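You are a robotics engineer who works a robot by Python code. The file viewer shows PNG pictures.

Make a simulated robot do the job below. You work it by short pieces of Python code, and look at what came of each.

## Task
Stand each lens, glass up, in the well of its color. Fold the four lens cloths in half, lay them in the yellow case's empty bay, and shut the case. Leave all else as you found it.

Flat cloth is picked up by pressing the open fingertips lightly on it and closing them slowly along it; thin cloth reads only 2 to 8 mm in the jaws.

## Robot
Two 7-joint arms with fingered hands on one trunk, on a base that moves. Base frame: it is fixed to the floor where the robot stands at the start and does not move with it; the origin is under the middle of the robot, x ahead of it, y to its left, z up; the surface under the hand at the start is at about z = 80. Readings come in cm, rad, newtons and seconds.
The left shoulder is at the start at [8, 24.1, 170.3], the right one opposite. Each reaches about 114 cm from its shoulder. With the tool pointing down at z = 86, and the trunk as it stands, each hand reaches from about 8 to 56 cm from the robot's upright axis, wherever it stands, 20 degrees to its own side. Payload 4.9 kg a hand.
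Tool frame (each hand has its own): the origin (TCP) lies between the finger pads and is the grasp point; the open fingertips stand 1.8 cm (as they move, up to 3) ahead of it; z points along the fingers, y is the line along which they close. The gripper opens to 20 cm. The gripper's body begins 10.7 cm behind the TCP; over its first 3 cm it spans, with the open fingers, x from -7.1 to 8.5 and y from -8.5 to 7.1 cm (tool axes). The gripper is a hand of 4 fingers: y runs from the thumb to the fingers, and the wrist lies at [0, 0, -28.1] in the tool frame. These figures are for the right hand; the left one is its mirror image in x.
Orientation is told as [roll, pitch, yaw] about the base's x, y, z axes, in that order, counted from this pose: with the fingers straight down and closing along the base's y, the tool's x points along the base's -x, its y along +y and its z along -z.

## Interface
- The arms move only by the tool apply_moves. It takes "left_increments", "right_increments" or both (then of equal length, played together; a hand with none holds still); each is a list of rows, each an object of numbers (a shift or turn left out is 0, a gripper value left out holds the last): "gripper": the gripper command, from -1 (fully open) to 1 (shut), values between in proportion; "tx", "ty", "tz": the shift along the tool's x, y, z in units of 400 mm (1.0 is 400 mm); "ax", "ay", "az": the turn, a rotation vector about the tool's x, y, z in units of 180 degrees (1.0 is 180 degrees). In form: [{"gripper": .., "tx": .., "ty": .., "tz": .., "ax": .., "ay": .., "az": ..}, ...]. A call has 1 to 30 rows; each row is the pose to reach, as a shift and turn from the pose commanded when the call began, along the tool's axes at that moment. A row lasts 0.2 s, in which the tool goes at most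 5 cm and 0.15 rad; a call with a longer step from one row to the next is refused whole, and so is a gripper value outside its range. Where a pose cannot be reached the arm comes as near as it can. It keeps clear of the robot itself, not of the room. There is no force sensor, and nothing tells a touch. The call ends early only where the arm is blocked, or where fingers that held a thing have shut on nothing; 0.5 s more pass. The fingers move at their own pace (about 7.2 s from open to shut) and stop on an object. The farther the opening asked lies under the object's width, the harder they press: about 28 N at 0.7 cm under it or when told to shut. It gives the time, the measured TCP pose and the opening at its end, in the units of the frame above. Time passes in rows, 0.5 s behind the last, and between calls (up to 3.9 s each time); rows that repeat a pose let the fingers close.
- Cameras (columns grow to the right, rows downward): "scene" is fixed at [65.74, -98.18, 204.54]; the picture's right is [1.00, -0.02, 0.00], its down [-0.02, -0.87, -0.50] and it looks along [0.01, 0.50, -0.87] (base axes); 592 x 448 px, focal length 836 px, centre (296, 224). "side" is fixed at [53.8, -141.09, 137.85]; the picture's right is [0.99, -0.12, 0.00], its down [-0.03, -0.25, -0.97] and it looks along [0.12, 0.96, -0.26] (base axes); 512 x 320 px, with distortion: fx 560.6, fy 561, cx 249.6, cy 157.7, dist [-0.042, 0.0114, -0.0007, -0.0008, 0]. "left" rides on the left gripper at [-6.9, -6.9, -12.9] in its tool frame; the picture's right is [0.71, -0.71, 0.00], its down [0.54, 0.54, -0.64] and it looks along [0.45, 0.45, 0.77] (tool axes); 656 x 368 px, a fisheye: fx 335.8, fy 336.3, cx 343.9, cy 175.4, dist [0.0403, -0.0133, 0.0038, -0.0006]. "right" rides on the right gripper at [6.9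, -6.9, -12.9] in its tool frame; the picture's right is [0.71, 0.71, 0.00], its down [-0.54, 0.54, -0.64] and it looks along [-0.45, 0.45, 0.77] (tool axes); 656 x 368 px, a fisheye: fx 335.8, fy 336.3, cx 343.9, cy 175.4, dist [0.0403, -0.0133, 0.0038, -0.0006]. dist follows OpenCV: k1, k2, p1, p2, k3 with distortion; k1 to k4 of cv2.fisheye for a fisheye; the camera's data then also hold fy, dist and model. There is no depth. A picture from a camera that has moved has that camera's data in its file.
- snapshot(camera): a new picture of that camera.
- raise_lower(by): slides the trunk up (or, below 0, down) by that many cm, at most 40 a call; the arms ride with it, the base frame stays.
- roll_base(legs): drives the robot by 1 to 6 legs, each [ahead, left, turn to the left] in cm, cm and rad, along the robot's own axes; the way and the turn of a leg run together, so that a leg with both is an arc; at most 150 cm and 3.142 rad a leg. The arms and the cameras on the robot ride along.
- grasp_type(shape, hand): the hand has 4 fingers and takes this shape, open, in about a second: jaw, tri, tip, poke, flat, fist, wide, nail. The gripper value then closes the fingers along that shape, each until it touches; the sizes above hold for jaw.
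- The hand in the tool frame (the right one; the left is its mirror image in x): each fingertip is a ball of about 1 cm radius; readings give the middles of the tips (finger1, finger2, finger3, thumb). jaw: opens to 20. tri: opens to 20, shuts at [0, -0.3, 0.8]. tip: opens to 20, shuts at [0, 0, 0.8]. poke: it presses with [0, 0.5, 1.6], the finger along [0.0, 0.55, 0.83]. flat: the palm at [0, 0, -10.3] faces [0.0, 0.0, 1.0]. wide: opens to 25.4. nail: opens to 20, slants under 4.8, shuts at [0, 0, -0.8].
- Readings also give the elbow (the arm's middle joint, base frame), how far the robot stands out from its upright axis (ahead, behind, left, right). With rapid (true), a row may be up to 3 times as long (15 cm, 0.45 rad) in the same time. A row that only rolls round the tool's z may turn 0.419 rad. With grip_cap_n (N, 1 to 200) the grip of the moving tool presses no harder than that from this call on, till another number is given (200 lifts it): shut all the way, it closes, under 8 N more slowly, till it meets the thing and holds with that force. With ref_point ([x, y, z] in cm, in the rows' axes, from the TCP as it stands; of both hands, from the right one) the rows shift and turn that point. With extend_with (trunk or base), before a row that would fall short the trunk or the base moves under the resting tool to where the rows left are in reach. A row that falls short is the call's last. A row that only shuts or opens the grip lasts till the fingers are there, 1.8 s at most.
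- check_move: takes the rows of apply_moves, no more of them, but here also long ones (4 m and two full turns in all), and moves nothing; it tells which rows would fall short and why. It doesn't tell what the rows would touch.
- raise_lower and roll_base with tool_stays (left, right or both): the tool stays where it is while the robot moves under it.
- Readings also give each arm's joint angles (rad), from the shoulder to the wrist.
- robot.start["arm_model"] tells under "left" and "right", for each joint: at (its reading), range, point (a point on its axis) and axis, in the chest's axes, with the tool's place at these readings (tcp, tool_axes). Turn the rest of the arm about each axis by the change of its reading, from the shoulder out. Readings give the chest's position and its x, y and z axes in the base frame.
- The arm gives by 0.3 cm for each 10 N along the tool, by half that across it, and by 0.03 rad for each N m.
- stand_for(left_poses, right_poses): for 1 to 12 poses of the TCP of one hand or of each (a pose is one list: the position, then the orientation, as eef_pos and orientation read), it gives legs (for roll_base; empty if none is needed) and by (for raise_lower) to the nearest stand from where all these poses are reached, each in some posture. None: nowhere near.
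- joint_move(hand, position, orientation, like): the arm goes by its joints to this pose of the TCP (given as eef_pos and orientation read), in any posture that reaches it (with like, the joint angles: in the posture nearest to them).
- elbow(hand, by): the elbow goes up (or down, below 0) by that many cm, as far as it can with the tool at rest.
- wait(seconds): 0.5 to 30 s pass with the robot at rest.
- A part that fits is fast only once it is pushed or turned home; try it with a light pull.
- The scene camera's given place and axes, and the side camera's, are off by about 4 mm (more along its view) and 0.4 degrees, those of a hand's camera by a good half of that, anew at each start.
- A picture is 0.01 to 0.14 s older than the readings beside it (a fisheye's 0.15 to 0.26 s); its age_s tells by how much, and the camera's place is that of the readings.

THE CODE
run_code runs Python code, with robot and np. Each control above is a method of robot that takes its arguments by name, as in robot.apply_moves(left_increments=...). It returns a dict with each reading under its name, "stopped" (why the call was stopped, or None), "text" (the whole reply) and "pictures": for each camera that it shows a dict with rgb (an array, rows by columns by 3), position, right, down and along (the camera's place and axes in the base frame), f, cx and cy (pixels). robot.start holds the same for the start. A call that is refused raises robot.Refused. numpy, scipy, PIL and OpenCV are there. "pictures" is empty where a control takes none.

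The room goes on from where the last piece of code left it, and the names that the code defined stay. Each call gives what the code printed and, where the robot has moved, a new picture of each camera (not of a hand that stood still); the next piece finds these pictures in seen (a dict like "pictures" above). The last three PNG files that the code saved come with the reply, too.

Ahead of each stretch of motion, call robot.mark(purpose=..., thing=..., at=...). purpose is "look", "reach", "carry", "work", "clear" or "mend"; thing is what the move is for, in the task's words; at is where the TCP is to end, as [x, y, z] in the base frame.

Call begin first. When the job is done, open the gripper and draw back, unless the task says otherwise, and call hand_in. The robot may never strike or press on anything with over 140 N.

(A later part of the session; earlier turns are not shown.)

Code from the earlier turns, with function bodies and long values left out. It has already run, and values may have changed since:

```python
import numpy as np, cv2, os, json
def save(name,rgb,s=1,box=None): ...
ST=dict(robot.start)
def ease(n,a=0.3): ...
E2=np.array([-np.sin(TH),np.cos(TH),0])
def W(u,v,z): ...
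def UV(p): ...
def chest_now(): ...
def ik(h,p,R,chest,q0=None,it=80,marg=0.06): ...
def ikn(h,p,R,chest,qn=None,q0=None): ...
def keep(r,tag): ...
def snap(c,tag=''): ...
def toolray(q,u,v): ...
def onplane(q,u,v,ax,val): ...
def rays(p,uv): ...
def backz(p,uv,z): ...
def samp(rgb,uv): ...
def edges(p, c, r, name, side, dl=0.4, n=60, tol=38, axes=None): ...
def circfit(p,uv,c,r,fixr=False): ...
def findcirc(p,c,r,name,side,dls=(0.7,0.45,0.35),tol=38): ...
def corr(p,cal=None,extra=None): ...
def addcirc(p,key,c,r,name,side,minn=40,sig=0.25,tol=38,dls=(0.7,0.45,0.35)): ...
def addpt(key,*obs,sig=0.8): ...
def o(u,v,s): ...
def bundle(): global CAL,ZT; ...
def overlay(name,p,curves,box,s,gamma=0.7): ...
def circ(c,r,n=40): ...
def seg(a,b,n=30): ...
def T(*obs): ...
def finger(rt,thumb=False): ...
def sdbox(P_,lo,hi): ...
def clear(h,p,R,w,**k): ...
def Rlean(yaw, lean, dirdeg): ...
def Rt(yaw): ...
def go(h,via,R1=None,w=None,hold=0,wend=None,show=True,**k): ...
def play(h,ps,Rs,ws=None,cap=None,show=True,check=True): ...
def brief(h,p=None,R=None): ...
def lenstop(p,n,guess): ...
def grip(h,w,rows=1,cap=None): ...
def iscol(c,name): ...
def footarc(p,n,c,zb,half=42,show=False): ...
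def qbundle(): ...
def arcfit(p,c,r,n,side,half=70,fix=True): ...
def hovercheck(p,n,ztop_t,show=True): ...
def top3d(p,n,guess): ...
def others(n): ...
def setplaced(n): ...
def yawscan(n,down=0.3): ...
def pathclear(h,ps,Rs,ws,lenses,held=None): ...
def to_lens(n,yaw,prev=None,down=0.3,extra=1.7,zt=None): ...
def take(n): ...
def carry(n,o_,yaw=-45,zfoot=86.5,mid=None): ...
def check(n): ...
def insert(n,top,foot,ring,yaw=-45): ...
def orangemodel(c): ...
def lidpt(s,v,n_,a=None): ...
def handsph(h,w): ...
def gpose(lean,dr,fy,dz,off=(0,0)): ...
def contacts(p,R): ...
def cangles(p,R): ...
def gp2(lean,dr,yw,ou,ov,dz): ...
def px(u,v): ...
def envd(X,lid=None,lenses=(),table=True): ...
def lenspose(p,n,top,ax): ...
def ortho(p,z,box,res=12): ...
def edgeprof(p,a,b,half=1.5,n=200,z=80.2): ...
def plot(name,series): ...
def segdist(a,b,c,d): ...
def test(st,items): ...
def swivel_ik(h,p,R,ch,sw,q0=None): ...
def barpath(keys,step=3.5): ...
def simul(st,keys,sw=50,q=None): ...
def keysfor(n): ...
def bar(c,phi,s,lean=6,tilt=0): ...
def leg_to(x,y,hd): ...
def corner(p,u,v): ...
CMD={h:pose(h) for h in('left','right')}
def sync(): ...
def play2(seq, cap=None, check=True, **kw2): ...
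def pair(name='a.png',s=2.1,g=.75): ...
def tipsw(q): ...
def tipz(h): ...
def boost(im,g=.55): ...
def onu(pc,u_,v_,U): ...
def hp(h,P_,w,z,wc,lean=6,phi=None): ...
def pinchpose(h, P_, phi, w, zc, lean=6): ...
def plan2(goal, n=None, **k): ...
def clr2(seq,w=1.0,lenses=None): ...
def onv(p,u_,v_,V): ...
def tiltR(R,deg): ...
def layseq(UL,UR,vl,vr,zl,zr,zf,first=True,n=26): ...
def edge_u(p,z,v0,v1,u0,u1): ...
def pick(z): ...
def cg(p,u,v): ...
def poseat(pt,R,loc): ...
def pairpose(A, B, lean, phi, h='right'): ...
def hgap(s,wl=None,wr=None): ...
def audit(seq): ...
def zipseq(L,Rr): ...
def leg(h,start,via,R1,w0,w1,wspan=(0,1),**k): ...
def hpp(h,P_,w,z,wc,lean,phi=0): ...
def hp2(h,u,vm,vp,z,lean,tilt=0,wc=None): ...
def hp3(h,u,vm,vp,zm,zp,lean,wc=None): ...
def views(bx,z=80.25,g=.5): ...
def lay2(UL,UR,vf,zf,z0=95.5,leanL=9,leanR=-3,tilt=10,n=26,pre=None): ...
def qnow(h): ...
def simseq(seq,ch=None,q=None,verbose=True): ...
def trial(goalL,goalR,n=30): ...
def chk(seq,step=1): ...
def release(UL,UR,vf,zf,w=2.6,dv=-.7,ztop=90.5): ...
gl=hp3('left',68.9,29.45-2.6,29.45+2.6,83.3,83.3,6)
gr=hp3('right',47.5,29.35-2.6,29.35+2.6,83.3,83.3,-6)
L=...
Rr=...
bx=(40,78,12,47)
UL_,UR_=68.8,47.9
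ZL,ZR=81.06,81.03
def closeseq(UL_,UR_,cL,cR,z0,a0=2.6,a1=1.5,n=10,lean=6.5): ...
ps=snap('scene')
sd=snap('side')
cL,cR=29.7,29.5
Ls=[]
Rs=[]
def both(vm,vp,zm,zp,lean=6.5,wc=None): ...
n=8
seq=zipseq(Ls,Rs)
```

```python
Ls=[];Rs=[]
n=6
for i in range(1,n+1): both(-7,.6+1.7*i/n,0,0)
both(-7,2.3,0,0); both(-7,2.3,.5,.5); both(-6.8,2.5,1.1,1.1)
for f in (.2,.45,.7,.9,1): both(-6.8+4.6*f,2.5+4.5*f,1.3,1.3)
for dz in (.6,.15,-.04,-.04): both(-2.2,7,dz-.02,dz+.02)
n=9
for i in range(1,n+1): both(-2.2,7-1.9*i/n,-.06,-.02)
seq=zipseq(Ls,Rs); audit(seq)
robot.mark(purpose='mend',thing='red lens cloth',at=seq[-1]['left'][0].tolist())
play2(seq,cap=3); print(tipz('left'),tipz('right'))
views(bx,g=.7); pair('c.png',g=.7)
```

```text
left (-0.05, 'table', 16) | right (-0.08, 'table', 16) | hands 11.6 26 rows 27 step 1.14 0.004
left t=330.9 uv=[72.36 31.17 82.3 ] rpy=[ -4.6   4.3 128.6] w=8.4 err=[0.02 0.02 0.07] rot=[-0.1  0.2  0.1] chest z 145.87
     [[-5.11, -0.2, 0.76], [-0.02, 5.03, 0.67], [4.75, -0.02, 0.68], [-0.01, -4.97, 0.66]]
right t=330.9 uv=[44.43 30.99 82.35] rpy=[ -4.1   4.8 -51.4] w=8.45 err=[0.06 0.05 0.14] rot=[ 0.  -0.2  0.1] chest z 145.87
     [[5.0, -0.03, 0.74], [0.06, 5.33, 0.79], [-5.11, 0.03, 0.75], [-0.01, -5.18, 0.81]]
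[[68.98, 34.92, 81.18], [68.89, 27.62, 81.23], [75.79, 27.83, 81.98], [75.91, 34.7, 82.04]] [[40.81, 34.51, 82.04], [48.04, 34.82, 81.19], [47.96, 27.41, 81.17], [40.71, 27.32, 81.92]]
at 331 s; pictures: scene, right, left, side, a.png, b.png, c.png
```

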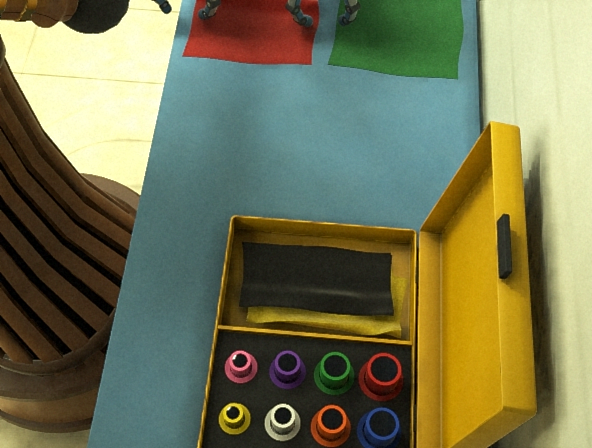

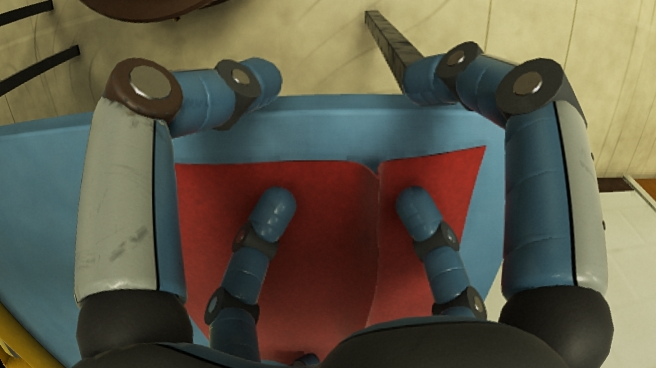

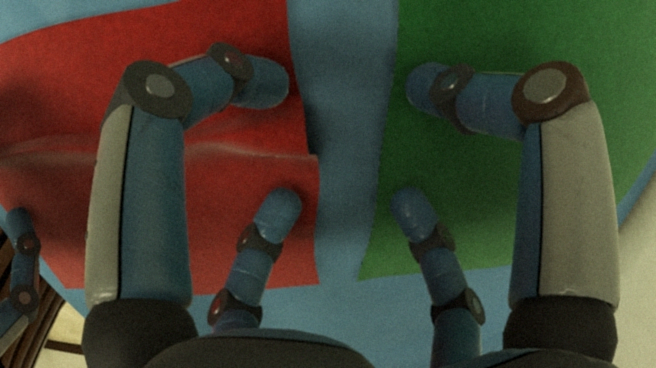

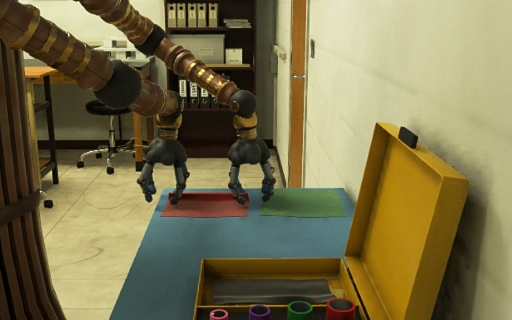

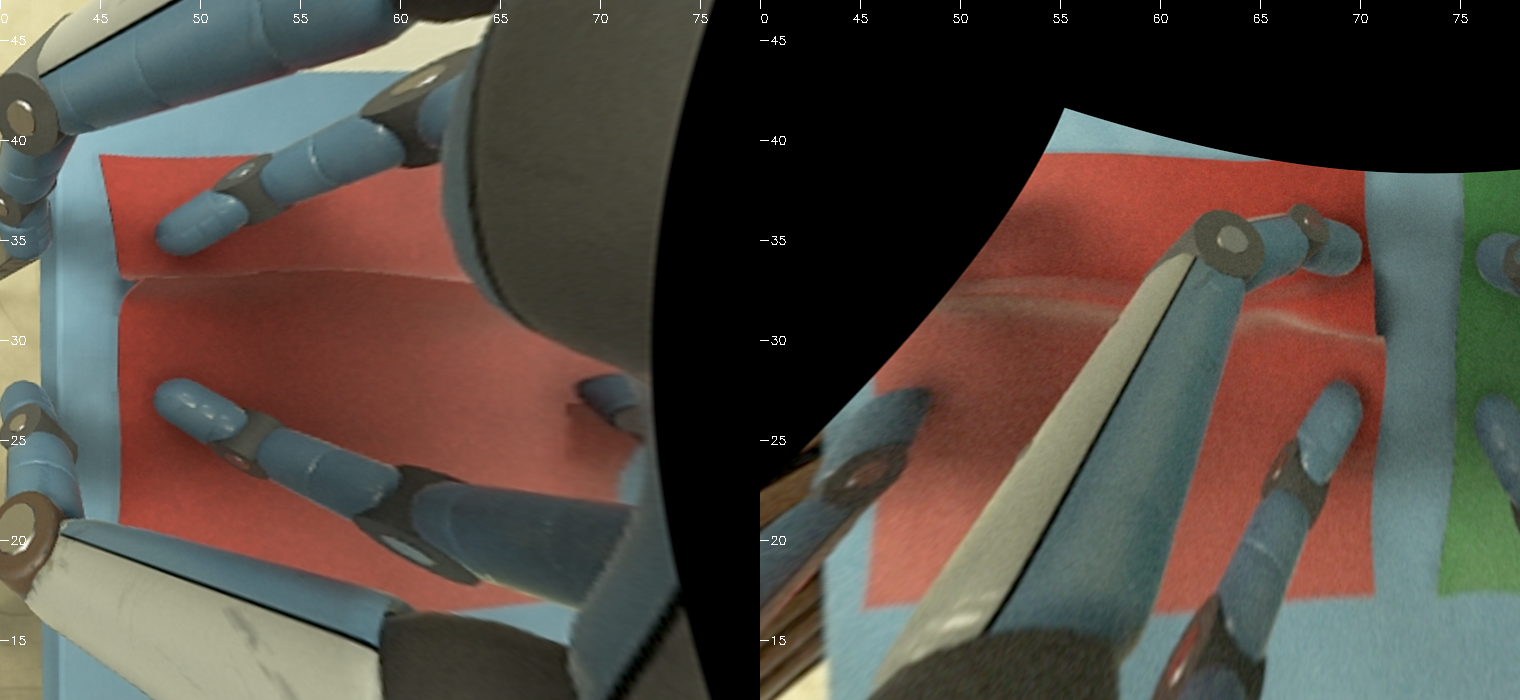

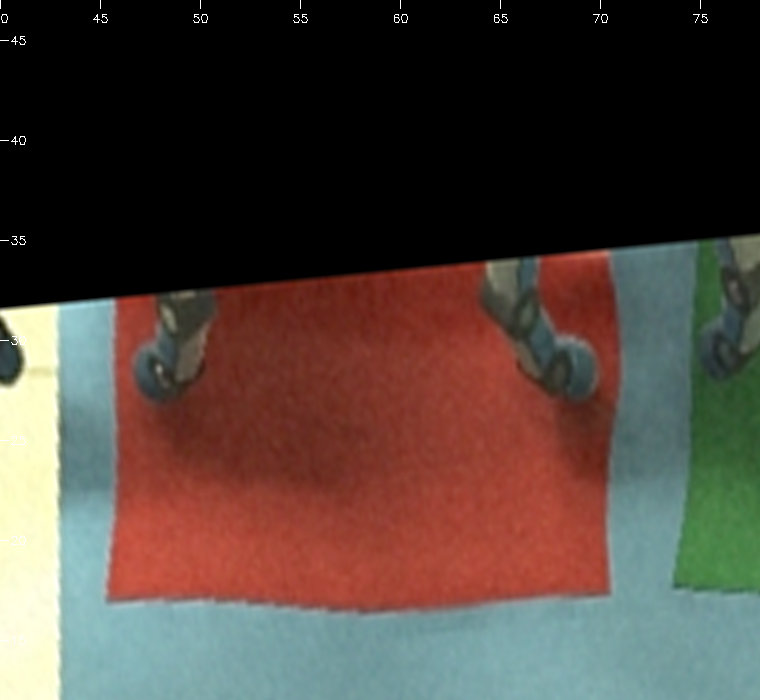

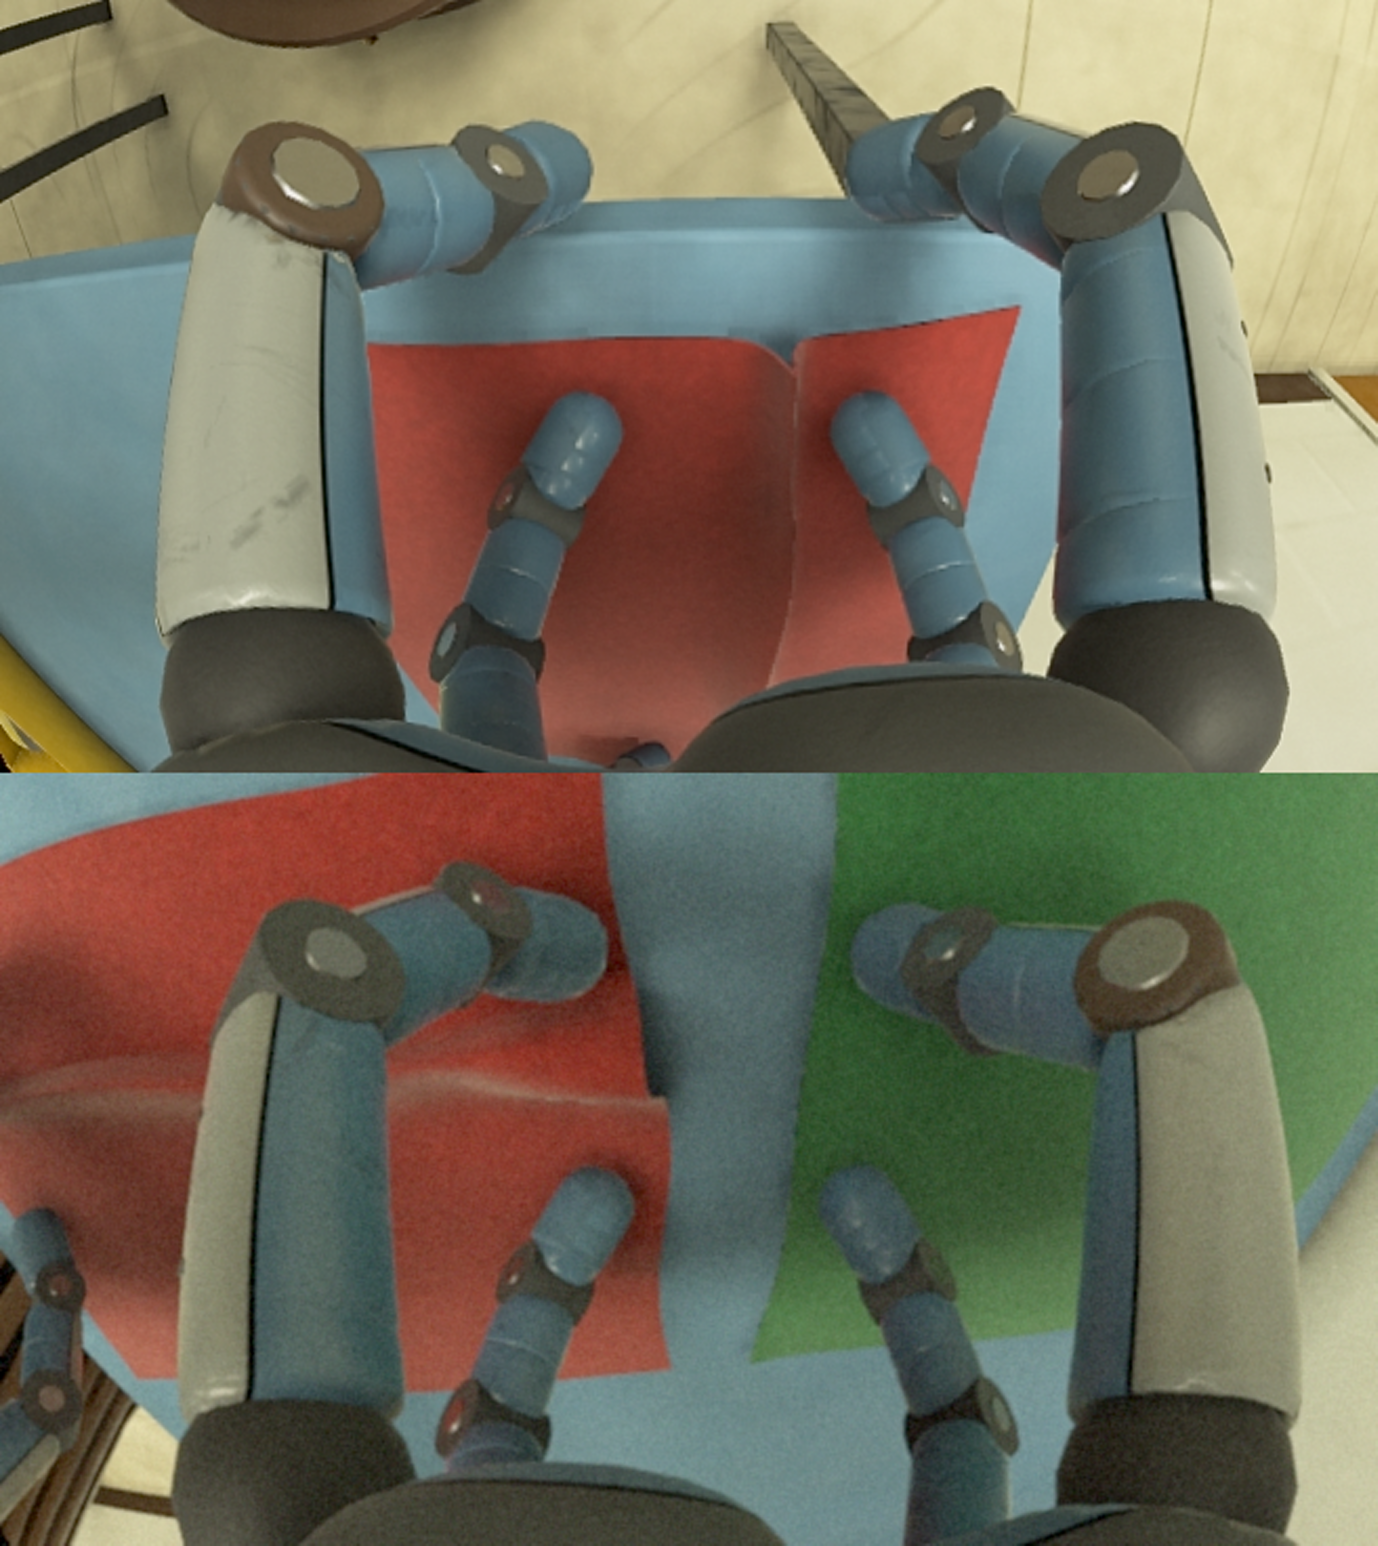

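```python
Ls=[];Rs=[]
n=10
for i in range(1,n+1): both(-2.2,5.1+2.8*i/n,-.04,-.04)
both(-2.2,7.9,-.04,-.04); both(-2.2,7.9,.5,.5)
n=8
for i in range(1,n+1):
    f=i/n; both(-2.2-1.6*f,7.9-4.1*f,.8,.8)
both(-3.8,3.8,.7,.7)
seq=zipseq(Ls,Rs); audit(seq)
robot.mark(purpose='mend',thing='red lens cloth',at=seq[-1]['left'][0].tolist())
play2(seq,cap=3); print(tipz('left'),tipz('right'))
views(bx,g=.7)
```

```text
left (-0.03, 'table', 0) | right (-0.06, 'table', 0) | hands 11.9 0 rows 21 step 0.54 0.006
left t=335.6 uv=[72.53 29.68 83.02] rpy=[ -4.6   4.6 128.3] w=8.88 err=[ 0.05 -0.02  0.03] rot=[-0.   0.  -0.2] chest z 145.87
     [[-5.36, 0.0, 0.74], [0.05, 5.29, 0.84], [5.3, -0.03, 0.83], [0.02, -5.3, 0.75]]
right t=335.6 uv=[44.28 29.57 83.06] rpy=[ -4.3   4.8 -51.4] w=8.59 err=[0.07 0.07 0.09] rot=[ 0.2 -0.1  0.1] chest z 145.87
     [[5.14, 0.03, 0.78], [-0.02, 5.15, 0.76], [-5.22, 0.02, 0.83], [-0.01, -5.22, 0.85]]
[[68.86, 33.48, 81.86], [68.93, 25.92, 81.77], [76.35, 25.94, 82.62], [76.37, 33.4, 82.7]] [[40.6, 33.22, 82.71], [47.83, 33.21, 81.92], [47.88, 25.9, 81.8], [40.53, 25.87, 82.6]]
at 336 s; pictures: scene, right, left, side, a.png, b.png
```

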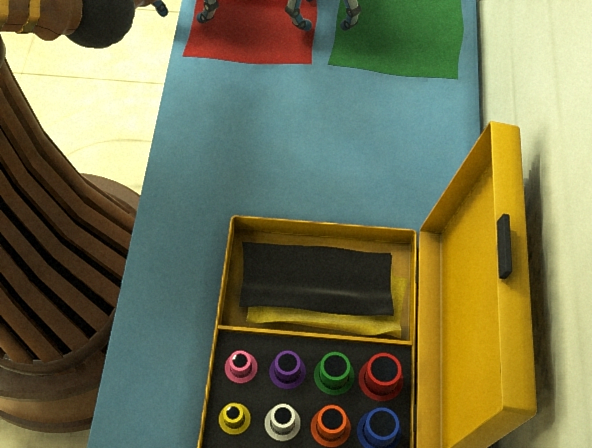

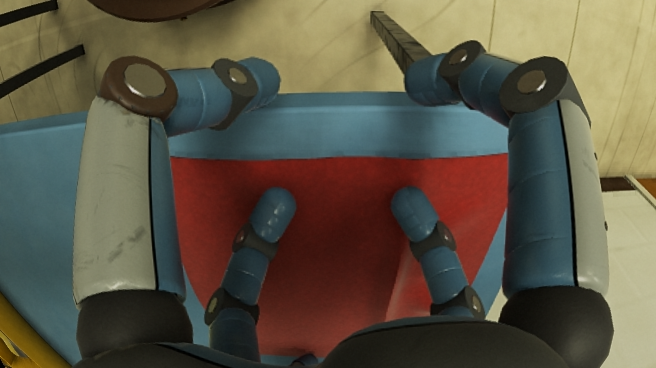

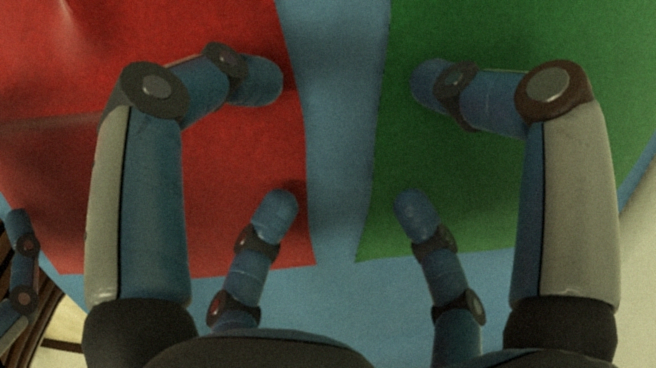

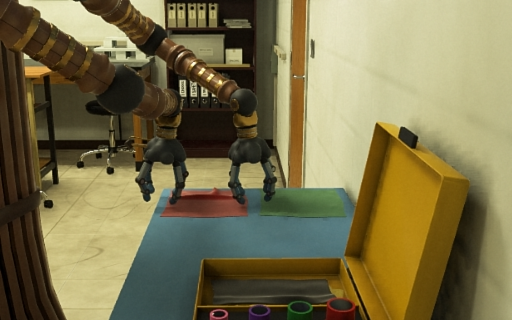

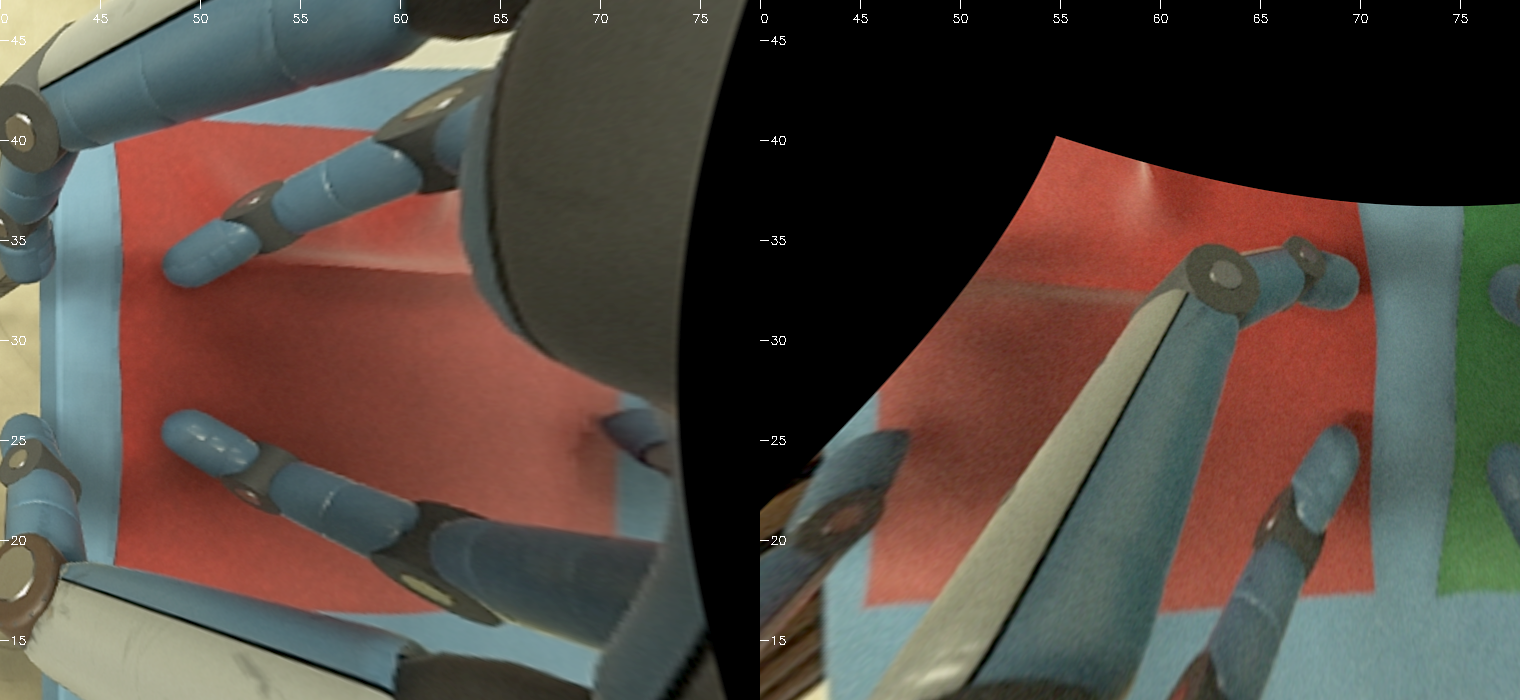

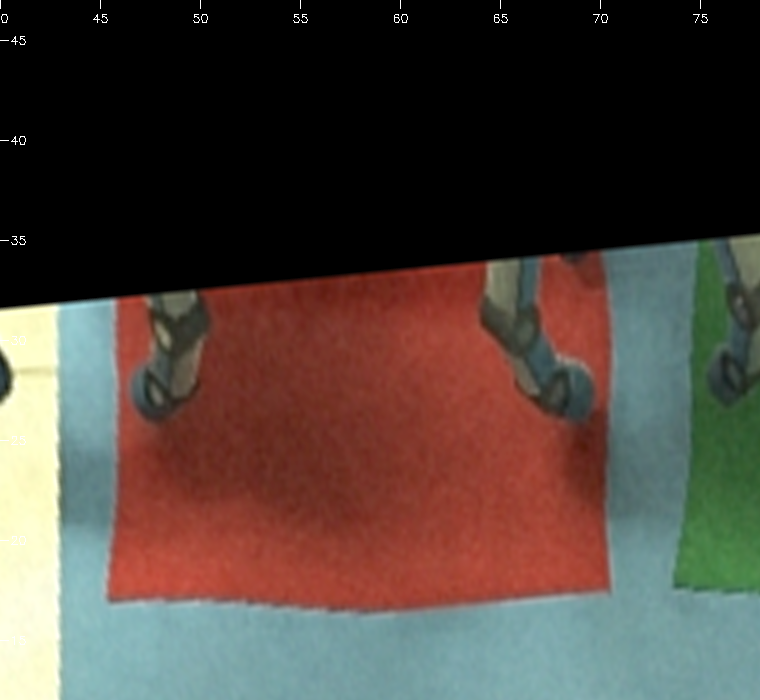

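```python
cL,cR=29.62,29.38
Ls=[];Rs=[]
for dz in (.4,.1,-.04,-.04): both(-3.8,3.8,dz,dz-.02)
n=10
for i in range(1,n+1):
    a=3.8-1.2*i/n; both(-a,a,-.04,-.06)
seq=zipseq(Ls,Rs); audit(seq)
robot.mark(purpose='reach',thing='red lens cloth',at=seq[-1]['left'][0].tolist())
play2(seq,cap=3); print(tipz('left'),tipz('right'))
views(bx,g=.7); pair('c.png',g=.7)
```

```text
left (-0.05, 'table', 2) | right (-0.06, 'table', 2) | hands 9.5 13 rows 14 step 0.33 0.003
left t=338.9 uv=[71.37 29.65 82.21] rpy=[ -4.4   4.5 128.4] w=5.48 err=[0.07 0.03 0.11] rot=[ 0.1  0.2 -0.1] chest z 145.95
     [[-3.73, -0.11, 0.83], [0.19, 3.87, 0.89], [3.47, -0.03, 0.81], [-0.04, -3.67, 0.82]]
right t=338.9 uv=[45.46 29.43 82.23] rpy=[ -4.7   4.3 -51.5] w=5.56 err=[0.05 0.05 0.15] rot=[-0.3 -0.1 -0. ] chest z 145.95
     [[3.5, -0.01, 0.82], [0.04, 3.62, 0.74], [-3.88, -0.08, 0.8], [0.04, -3.58, 0.74]]
[[68.92, 32.37, 81.1], [68.87, 26.78, 81.04], [73.91, 27.21, 81.68], [74.01, 32.27, 81.67]] [[42.9, 31.89, 81.68], [47.89, 32.01, 81.2], [48.04, 26.62, 81.15], [42.83, 26.92, 81.79]]
at 339 s; pictures: scene, right, left, side, a.png, b.png, c.png
```

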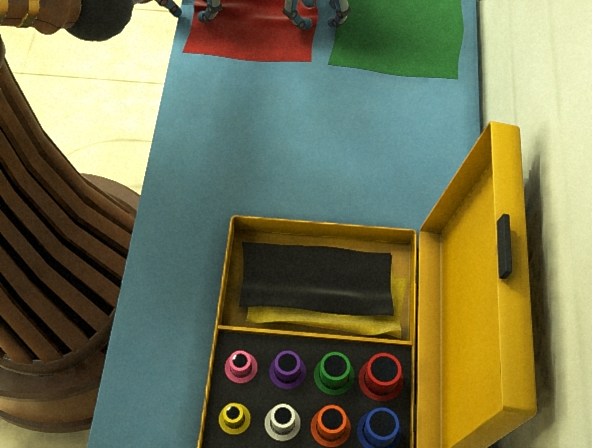

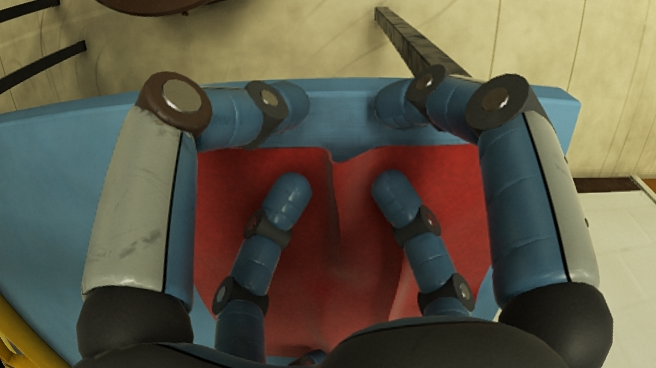

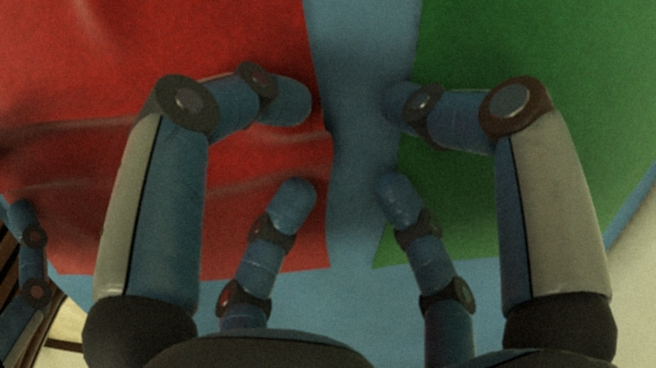

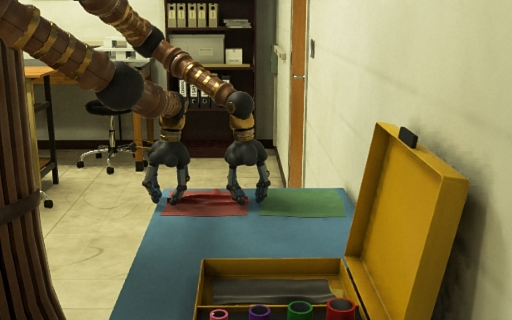

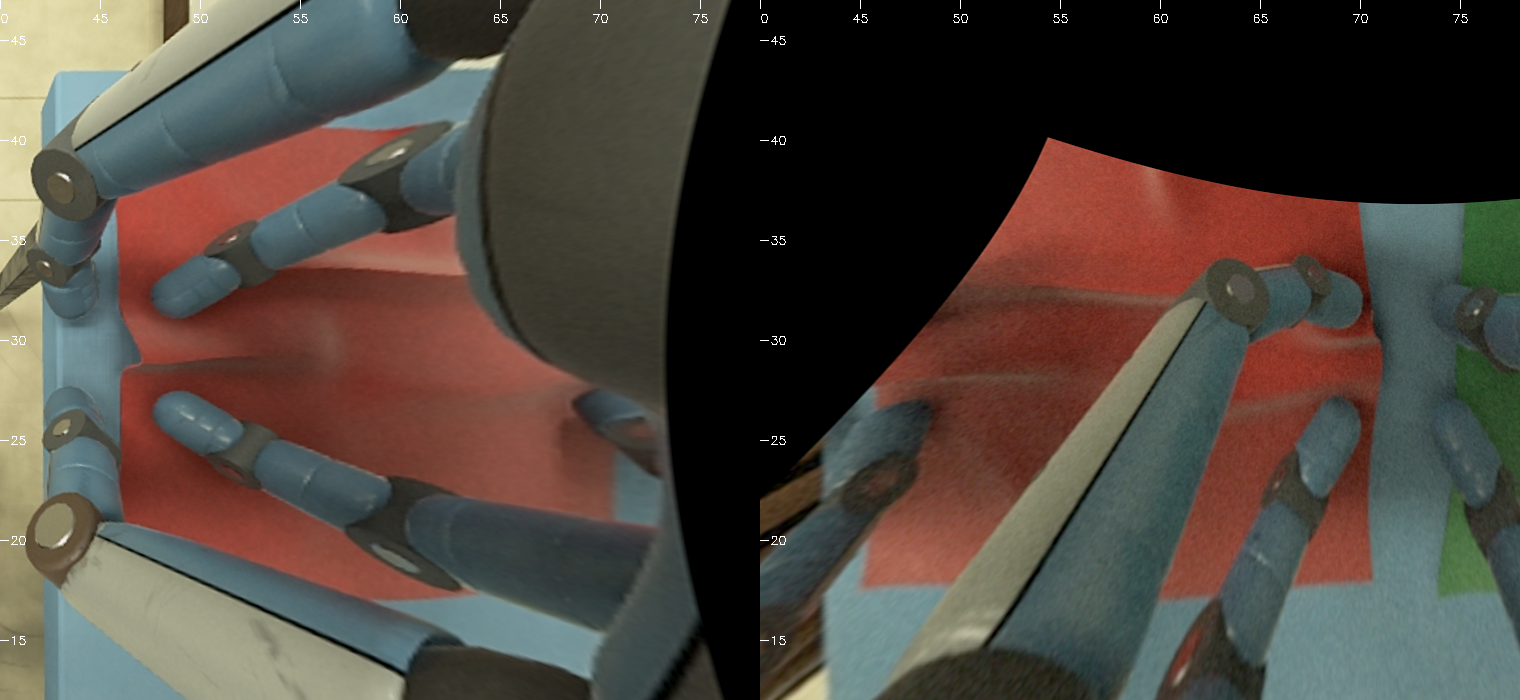

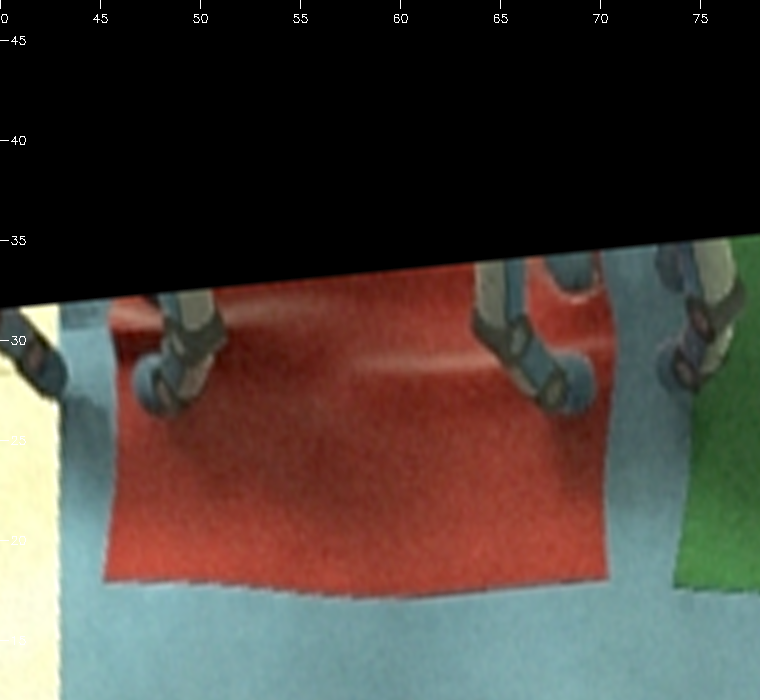

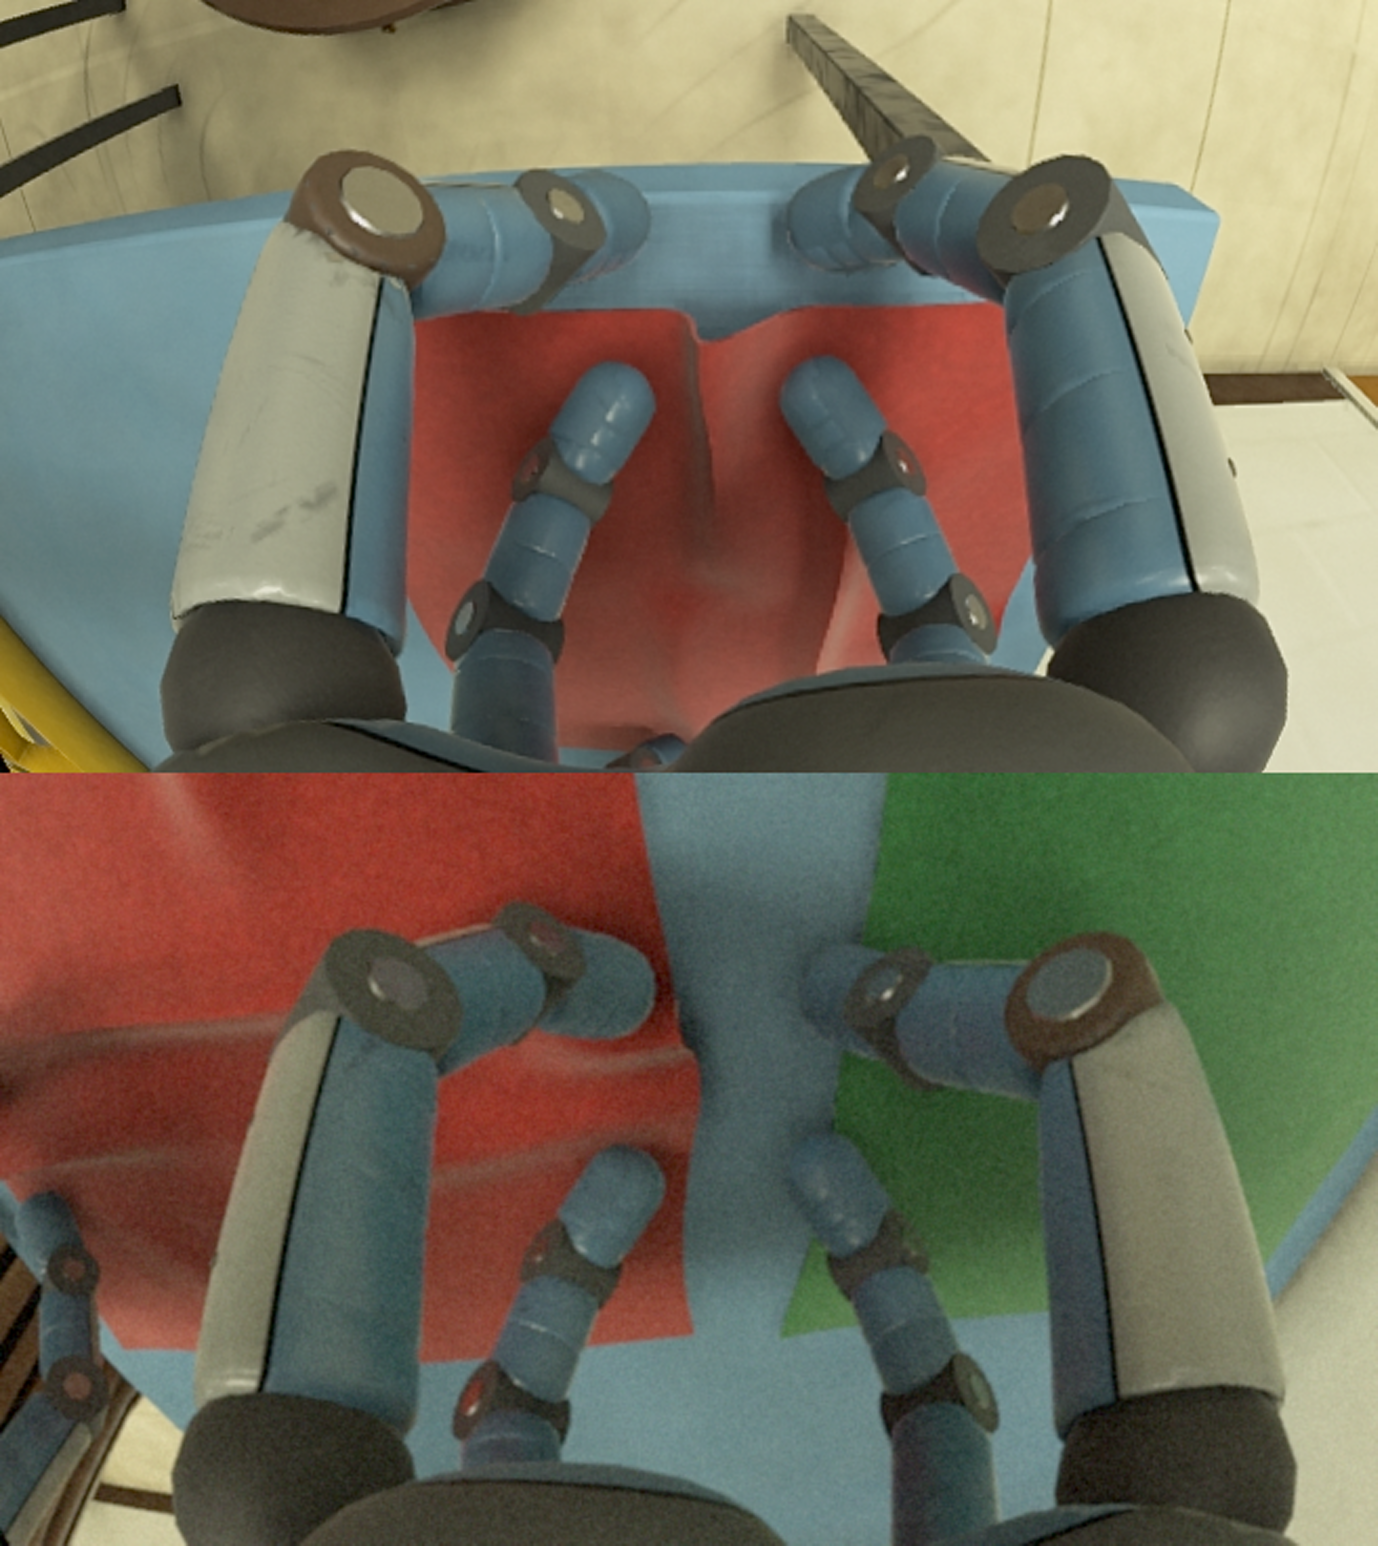

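```python
Ls=[];Rs=[]
def L_(a,dz=-.04,wc=None,u=None,c=None): Ls.append(hp3('left',UL_ if u is None else u,(cL if c is None else c)-a,(cL if c is None else c)+a,ZL+dz,ZL+dz,6.5,wc))
def R_(a,dz=-.04,wc=None,u=None,c=None): Rs.append(hp3('right',UR_ if u is None else u,(cR if c is None else c)-a,(cR if c is None else c)+a,ZR+dz,ZR+dz,-6.5,wc))
for i in range(1,10): R_(2.6-1.15*i/9,-.04+.04*i/9)
for a,wc in ((1.35,1.7),(1.25,1.3),(1.15,.7),(1.1,0),(1.1,0),(1.1,0),(1.1,0)): R_(a,0,wc)
for dz in (.3,.9,1.8,2.8,3.6,4): R_(1.1,dz,0,u=UR_+.3*dz/4)
for i in range(1,10): L_(2.6+1.2*i/9)
Ls+=[Ls[-1]]*(len(Rs)-len(Ls))
for i in range(1,11): L_(3.8-1.2*i/10)
seq=zipseq(Ls,Rs); audit(seq)
robot.mark(purpose='work',thing='red lens cloth',at=seq[-1]['left'][0].tolist())
play2(seq,cap=3); print(tipz('left'),tipz('right'))
views(bx,g=.7); pair('c.png',g=.7)
```

```text
left (-0.03, 'table', 0) | right (-0.06, 'table', 0) | hands 8.1 31 rows 32 step 1.0 0.004
left t=347.7 uv=[71.35 29.66 82.18] rpy=[ -4.6   4.4 128.3] w=5.91 err=[0.05 0.04 0.07] rot=[ 0.1  0.1 -0.2] chest z 145.95
     [[-3.79, -0.2, 0.72], [0.12, 3.52, 0.73], [3.54, 0.07, 0.71], [-0.07, -3.73, 0.68]]
right t=347.7 uv=[47.26 29.38 85.96] rpy=[ -4.7   4.5 -51.5] w=1.73 err=[0.06 0.   0.01] rot=[-0.1  0.  -0. ] chest z 145.95
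     [[1.42, -0.05, 0.64], [0.05, 1.43, 0.57], [-1.57, -0.12, 0.67], [-0.02, -1.57, 0.72]]
[[68.91, 32.49, 81.19], [69.03, 27.1, 81.18], [73.85, 27.1, 81.74], [74.0, 32.34, 81.8]] [[46.16, 30.35, 85.44], [48.17, 30.43, 85.28], [48.2, 28.19, 85.18], [46.09, 28.26, 85.37]]
at 348 s; pictures: scene, right, left, side, a.png, b.png, c.png
```

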